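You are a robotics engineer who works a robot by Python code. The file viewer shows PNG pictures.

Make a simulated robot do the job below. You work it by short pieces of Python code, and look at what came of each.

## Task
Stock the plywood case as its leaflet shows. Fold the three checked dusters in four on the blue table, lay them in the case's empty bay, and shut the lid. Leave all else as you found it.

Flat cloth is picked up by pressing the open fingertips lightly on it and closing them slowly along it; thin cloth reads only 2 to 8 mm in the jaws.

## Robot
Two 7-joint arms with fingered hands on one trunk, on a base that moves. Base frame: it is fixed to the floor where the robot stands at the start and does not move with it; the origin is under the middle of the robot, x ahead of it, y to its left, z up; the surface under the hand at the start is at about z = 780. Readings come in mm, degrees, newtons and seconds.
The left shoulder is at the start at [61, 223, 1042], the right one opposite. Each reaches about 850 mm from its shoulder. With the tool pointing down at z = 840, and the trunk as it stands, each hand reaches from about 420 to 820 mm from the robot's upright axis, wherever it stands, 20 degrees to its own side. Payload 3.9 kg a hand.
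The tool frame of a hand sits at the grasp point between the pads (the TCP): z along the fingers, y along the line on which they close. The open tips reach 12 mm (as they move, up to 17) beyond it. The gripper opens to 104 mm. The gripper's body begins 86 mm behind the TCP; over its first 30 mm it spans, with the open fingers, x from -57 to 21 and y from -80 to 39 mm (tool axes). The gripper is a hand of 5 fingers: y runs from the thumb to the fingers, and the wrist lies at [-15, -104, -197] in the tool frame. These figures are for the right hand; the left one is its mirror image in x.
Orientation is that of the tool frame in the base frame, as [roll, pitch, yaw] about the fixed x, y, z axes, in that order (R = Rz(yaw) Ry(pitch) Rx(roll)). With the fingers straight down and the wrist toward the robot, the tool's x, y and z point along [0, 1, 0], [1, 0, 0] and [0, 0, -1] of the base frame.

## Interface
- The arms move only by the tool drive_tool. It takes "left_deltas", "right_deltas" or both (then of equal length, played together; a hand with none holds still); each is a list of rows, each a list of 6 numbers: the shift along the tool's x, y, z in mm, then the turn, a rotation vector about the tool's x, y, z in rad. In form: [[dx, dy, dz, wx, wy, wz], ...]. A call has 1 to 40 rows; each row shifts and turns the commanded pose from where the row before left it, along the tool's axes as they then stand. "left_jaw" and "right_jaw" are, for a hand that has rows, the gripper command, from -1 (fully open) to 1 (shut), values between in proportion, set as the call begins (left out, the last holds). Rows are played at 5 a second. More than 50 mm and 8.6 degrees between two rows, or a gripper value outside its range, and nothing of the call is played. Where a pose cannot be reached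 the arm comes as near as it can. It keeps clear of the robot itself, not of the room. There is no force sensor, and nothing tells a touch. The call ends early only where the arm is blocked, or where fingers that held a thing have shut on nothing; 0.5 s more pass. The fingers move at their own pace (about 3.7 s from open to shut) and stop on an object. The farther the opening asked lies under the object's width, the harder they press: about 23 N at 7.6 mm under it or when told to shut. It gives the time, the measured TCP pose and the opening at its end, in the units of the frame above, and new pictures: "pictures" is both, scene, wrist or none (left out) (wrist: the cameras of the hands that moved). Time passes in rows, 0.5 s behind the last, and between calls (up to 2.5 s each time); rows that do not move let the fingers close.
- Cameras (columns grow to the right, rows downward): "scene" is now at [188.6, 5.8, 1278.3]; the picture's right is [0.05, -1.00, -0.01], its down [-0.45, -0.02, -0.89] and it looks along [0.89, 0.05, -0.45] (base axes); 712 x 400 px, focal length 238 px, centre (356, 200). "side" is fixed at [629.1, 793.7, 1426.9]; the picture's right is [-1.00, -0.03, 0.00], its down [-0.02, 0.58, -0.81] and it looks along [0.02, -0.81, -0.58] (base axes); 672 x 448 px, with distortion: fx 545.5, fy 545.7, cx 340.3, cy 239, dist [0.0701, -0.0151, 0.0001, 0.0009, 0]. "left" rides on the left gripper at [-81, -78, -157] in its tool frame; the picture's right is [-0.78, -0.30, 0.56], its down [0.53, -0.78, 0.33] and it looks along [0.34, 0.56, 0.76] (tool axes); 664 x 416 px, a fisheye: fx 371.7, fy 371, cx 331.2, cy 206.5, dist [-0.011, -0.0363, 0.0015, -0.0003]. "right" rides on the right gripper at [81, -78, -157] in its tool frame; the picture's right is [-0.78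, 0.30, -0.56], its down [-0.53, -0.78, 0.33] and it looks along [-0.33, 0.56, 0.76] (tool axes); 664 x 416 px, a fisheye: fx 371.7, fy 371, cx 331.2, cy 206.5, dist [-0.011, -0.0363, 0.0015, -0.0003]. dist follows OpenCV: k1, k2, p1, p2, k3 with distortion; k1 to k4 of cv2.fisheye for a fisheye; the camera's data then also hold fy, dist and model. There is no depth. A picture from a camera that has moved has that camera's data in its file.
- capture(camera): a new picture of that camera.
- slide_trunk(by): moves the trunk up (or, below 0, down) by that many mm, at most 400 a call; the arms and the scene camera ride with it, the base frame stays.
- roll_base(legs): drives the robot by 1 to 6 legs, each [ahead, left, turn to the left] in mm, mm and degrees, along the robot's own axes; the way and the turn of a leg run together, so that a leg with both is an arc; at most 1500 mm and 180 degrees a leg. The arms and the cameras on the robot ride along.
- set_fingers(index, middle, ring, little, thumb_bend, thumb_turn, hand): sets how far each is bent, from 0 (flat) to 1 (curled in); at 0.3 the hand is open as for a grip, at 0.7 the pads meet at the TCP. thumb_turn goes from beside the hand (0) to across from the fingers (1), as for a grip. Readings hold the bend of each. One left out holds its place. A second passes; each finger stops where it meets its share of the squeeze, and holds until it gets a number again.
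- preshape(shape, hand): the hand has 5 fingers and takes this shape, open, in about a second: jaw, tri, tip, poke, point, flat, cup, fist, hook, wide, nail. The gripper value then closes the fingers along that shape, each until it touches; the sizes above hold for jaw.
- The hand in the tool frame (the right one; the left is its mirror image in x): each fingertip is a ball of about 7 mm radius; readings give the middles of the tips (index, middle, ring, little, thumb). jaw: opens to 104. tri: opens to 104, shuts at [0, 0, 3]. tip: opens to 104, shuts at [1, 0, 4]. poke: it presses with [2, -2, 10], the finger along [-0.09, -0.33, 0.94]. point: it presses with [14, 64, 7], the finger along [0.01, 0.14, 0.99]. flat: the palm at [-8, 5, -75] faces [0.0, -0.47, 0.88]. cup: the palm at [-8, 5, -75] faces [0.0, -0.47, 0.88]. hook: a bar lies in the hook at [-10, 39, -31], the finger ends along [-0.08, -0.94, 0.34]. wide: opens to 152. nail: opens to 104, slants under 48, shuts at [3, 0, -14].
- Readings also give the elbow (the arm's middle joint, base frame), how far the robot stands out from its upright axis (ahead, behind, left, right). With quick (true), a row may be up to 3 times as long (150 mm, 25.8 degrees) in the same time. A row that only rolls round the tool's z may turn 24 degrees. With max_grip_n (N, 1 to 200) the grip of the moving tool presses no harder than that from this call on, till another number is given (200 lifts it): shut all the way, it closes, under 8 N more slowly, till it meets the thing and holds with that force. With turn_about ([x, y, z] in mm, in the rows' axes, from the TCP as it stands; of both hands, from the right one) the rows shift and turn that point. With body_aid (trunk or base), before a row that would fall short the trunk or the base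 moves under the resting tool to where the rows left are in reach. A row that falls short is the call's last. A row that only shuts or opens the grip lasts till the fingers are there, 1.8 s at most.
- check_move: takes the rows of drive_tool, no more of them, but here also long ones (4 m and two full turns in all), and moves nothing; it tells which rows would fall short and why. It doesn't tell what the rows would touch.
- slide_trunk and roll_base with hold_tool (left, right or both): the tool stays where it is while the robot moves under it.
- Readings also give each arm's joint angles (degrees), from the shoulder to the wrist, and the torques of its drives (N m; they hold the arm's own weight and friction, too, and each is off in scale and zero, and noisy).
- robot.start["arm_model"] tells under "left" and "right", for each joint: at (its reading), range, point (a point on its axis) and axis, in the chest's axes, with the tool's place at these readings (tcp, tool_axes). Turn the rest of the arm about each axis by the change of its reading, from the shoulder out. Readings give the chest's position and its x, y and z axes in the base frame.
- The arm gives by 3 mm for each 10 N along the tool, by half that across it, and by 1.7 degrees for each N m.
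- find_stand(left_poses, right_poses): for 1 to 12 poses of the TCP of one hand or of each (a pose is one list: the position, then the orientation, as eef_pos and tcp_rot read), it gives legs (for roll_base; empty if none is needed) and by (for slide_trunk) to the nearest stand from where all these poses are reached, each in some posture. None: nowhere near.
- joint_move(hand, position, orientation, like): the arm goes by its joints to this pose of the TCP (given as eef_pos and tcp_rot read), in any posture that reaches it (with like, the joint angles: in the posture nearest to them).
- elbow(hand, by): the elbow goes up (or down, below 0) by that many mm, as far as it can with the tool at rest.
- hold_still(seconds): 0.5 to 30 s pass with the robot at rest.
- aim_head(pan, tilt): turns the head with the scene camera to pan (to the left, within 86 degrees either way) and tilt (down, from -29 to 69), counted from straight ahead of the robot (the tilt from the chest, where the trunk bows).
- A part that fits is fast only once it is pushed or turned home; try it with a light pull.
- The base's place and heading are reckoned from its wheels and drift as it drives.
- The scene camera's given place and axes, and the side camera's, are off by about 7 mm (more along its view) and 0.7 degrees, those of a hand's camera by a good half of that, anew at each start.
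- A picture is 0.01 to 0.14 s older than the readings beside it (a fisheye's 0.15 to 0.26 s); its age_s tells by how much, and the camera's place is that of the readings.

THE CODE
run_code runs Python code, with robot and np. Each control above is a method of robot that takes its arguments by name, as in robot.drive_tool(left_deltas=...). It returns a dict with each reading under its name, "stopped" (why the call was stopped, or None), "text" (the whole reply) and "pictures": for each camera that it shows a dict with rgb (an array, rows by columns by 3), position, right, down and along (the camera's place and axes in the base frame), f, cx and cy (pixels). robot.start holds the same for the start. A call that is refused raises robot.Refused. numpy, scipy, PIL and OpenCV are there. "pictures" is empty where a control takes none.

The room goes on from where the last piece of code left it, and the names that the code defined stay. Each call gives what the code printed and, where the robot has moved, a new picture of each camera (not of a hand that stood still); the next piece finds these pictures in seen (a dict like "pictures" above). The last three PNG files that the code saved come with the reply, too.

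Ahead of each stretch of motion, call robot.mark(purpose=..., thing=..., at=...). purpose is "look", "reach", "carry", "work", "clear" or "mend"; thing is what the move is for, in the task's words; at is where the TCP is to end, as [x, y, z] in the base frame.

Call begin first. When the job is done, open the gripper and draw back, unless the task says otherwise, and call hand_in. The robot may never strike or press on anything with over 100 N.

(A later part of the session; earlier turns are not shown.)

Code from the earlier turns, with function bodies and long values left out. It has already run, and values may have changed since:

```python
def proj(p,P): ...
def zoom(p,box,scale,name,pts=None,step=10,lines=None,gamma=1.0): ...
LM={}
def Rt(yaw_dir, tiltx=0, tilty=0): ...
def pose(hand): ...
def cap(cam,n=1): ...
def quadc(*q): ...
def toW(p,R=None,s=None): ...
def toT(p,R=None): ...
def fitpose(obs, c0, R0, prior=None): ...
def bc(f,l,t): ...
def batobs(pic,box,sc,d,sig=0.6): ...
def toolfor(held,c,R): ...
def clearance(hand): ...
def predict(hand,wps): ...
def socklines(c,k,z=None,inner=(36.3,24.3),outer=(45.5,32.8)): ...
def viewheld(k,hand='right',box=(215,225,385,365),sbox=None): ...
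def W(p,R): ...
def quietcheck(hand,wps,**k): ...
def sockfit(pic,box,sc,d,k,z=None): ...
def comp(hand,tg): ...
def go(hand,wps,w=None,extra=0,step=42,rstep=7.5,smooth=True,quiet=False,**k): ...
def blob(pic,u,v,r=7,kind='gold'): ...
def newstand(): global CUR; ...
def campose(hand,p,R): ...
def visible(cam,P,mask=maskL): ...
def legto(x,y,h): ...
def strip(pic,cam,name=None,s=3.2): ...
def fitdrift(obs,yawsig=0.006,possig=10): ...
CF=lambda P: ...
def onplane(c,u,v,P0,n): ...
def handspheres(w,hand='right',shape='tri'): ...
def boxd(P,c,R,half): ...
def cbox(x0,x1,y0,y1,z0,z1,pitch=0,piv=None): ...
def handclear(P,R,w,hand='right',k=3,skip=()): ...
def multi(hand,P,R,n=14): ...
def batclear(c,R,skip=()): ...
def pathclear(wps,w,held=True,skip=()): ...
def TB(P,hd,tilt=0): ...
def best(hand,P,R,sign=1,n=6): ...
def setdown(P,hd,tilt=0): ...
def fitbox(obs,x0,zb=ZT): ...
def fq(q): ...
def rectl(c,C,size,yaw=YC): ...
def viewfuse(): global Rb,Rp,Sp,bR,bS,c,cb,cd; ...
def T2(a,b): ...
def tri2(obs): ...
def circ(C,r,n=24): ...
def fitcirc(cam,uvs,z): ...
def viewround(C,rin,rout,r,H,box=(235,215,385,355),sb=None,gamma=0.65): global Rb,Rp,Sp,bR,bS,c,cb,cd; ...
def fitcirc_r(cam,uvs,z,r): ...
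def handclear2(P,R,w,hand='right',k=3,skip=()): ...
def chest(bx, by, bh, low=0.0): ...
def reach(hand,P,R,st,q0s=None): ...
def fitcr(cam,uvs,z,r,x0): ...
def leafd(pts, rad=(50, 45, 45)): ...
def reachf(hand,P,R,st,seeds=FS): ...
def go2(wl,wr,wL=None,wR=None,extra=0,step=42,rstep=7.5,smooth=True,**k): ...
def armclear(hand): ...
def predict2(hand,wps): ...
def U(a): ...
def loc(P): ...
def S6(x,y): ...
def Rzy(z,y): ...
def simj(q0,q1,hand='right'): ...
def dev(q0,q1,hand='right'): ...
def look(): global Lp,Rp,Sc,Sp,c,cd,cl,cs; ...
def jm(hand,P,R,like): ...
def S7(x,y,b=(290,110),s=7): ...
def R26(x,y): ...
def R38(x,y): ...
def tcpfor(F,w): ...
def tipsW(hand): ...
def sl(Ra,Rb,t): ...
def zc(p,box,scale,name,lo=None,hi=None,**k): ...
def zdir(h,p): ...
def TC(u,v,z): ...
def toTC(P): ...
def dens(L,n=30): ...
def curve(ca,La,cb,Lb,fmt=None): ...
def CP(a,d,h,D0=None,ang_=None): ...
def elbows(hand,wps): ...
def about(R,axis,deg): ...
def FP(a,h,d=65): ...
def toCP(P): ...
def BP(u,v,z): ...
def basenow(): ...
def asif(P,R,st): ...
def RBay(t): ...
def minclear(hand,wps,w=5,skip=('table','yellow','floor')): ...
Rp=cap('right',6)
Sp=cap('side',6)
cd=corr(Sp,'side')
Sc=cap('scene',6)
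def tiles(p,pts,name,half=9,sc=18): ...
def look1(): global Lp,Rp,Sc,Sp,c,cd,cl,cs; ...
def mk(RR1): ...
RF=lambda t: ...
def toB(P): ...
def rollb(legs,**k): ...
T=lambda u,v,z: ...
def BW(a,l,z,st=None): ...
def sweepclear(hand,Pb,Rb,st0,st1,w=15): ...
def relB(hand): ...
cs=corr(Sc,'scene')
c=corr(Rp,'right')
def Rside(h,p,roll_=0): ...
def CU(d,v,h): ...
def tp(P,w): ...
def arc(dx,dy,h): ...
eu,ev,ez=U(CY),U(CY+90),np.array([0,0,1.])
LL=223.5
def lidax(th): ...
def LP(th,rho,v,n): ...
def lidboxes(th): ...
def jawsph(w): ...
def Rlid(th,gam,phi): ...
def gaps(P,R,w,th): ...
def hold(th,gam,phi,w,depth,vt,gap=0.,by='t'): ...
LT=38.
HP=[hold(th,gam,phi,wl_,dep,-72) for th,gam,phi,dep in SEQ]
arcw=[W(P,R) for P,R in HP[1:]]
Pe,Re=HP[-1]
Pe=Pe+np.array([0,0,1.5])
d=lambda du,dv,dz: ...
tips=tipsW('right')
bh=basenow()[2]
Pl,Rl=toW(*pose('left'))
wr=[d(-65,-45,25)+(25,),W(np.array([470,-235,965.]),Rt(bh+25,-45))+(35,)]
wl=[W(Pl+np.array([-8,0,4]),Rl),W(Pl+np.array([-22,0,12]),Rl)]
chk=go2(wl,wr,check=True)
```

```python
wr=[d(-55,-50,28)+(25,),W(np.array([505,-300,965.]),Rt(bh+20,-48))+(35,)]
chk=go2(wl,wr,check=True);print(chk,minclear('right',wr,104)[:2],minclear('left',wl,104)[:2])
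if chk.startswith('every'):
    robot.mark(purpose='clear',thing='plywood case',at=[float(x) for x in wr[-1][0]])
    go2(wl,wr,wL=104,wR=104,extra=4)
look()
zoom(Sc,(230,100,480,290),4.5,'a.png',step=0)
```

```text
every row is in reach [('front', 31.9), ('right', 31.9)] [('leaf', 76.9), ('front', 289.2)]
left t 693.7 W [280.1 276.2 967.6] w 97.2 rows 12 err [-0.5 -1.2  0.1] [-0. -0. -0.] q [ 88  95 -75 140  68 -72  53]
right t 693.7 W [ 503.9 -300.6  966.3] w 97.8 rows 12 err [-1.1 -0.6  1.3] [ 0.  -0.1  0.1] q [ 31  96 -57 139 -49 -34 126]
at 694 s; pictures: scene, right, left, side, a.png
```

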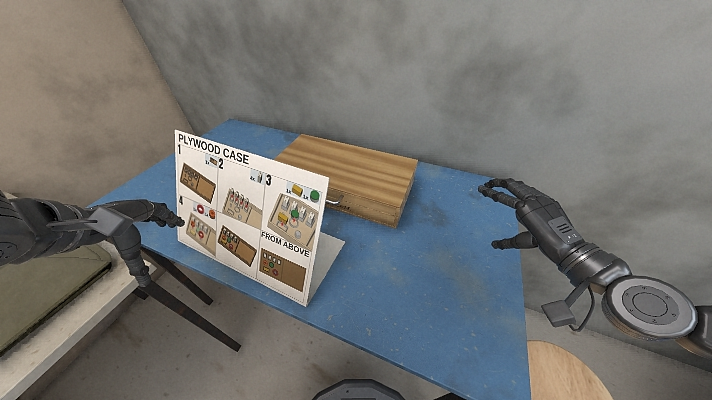

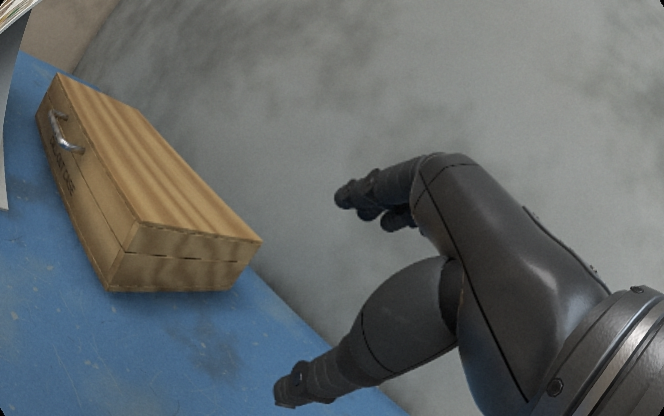

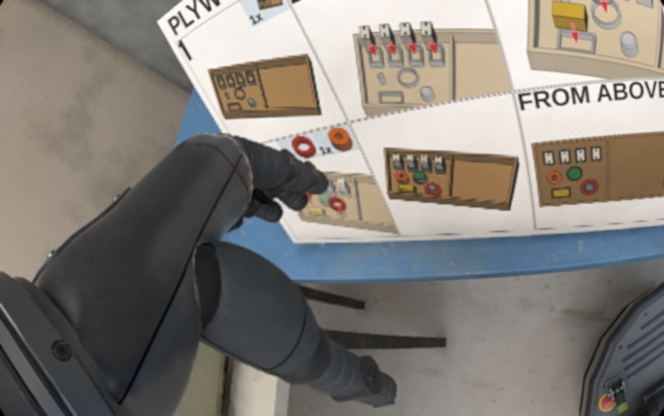

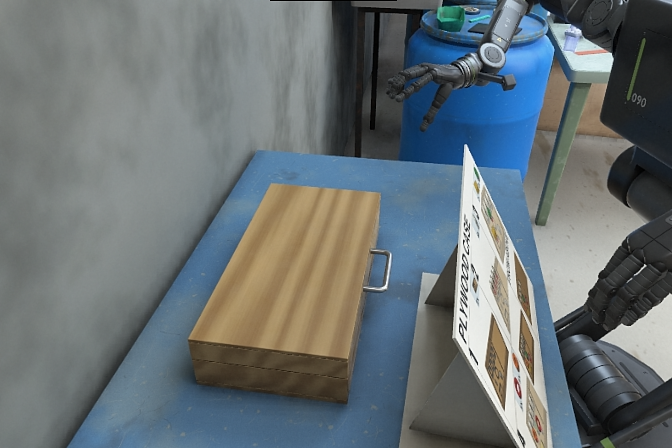

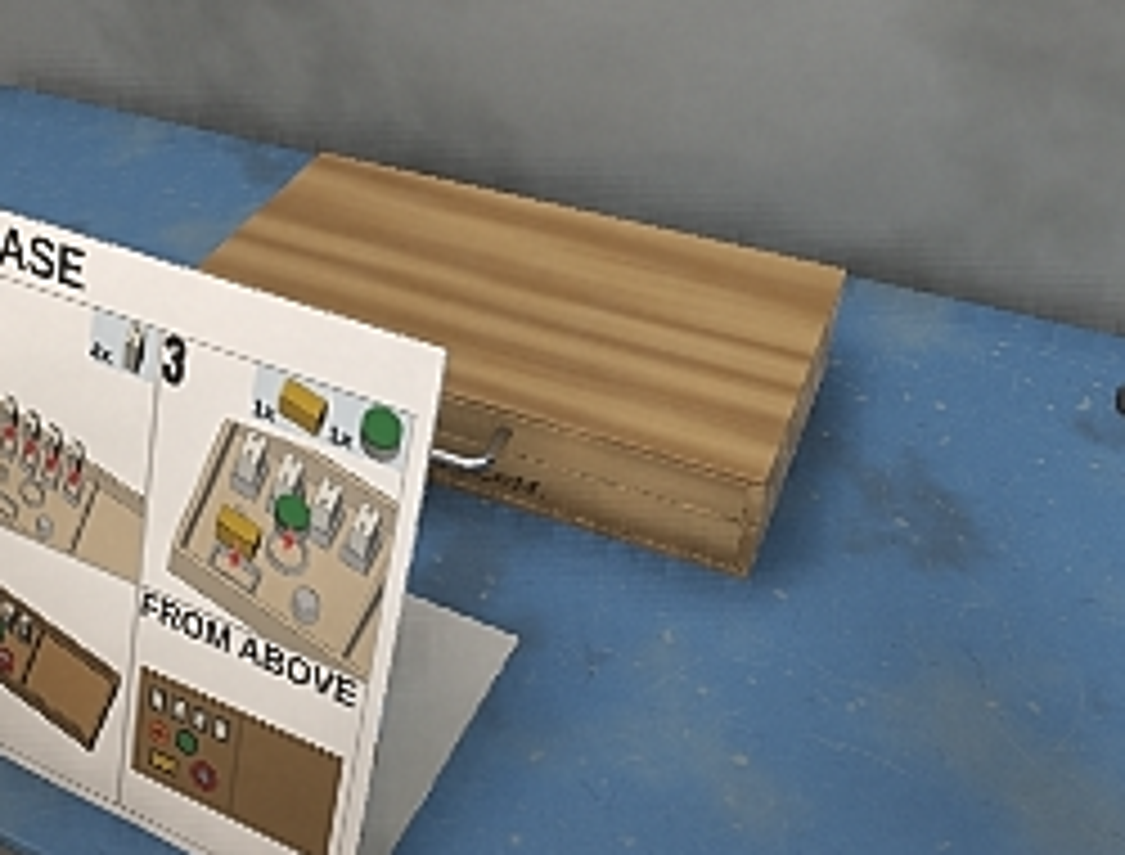

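Request:
hand_in()

```text
Handed in.
```

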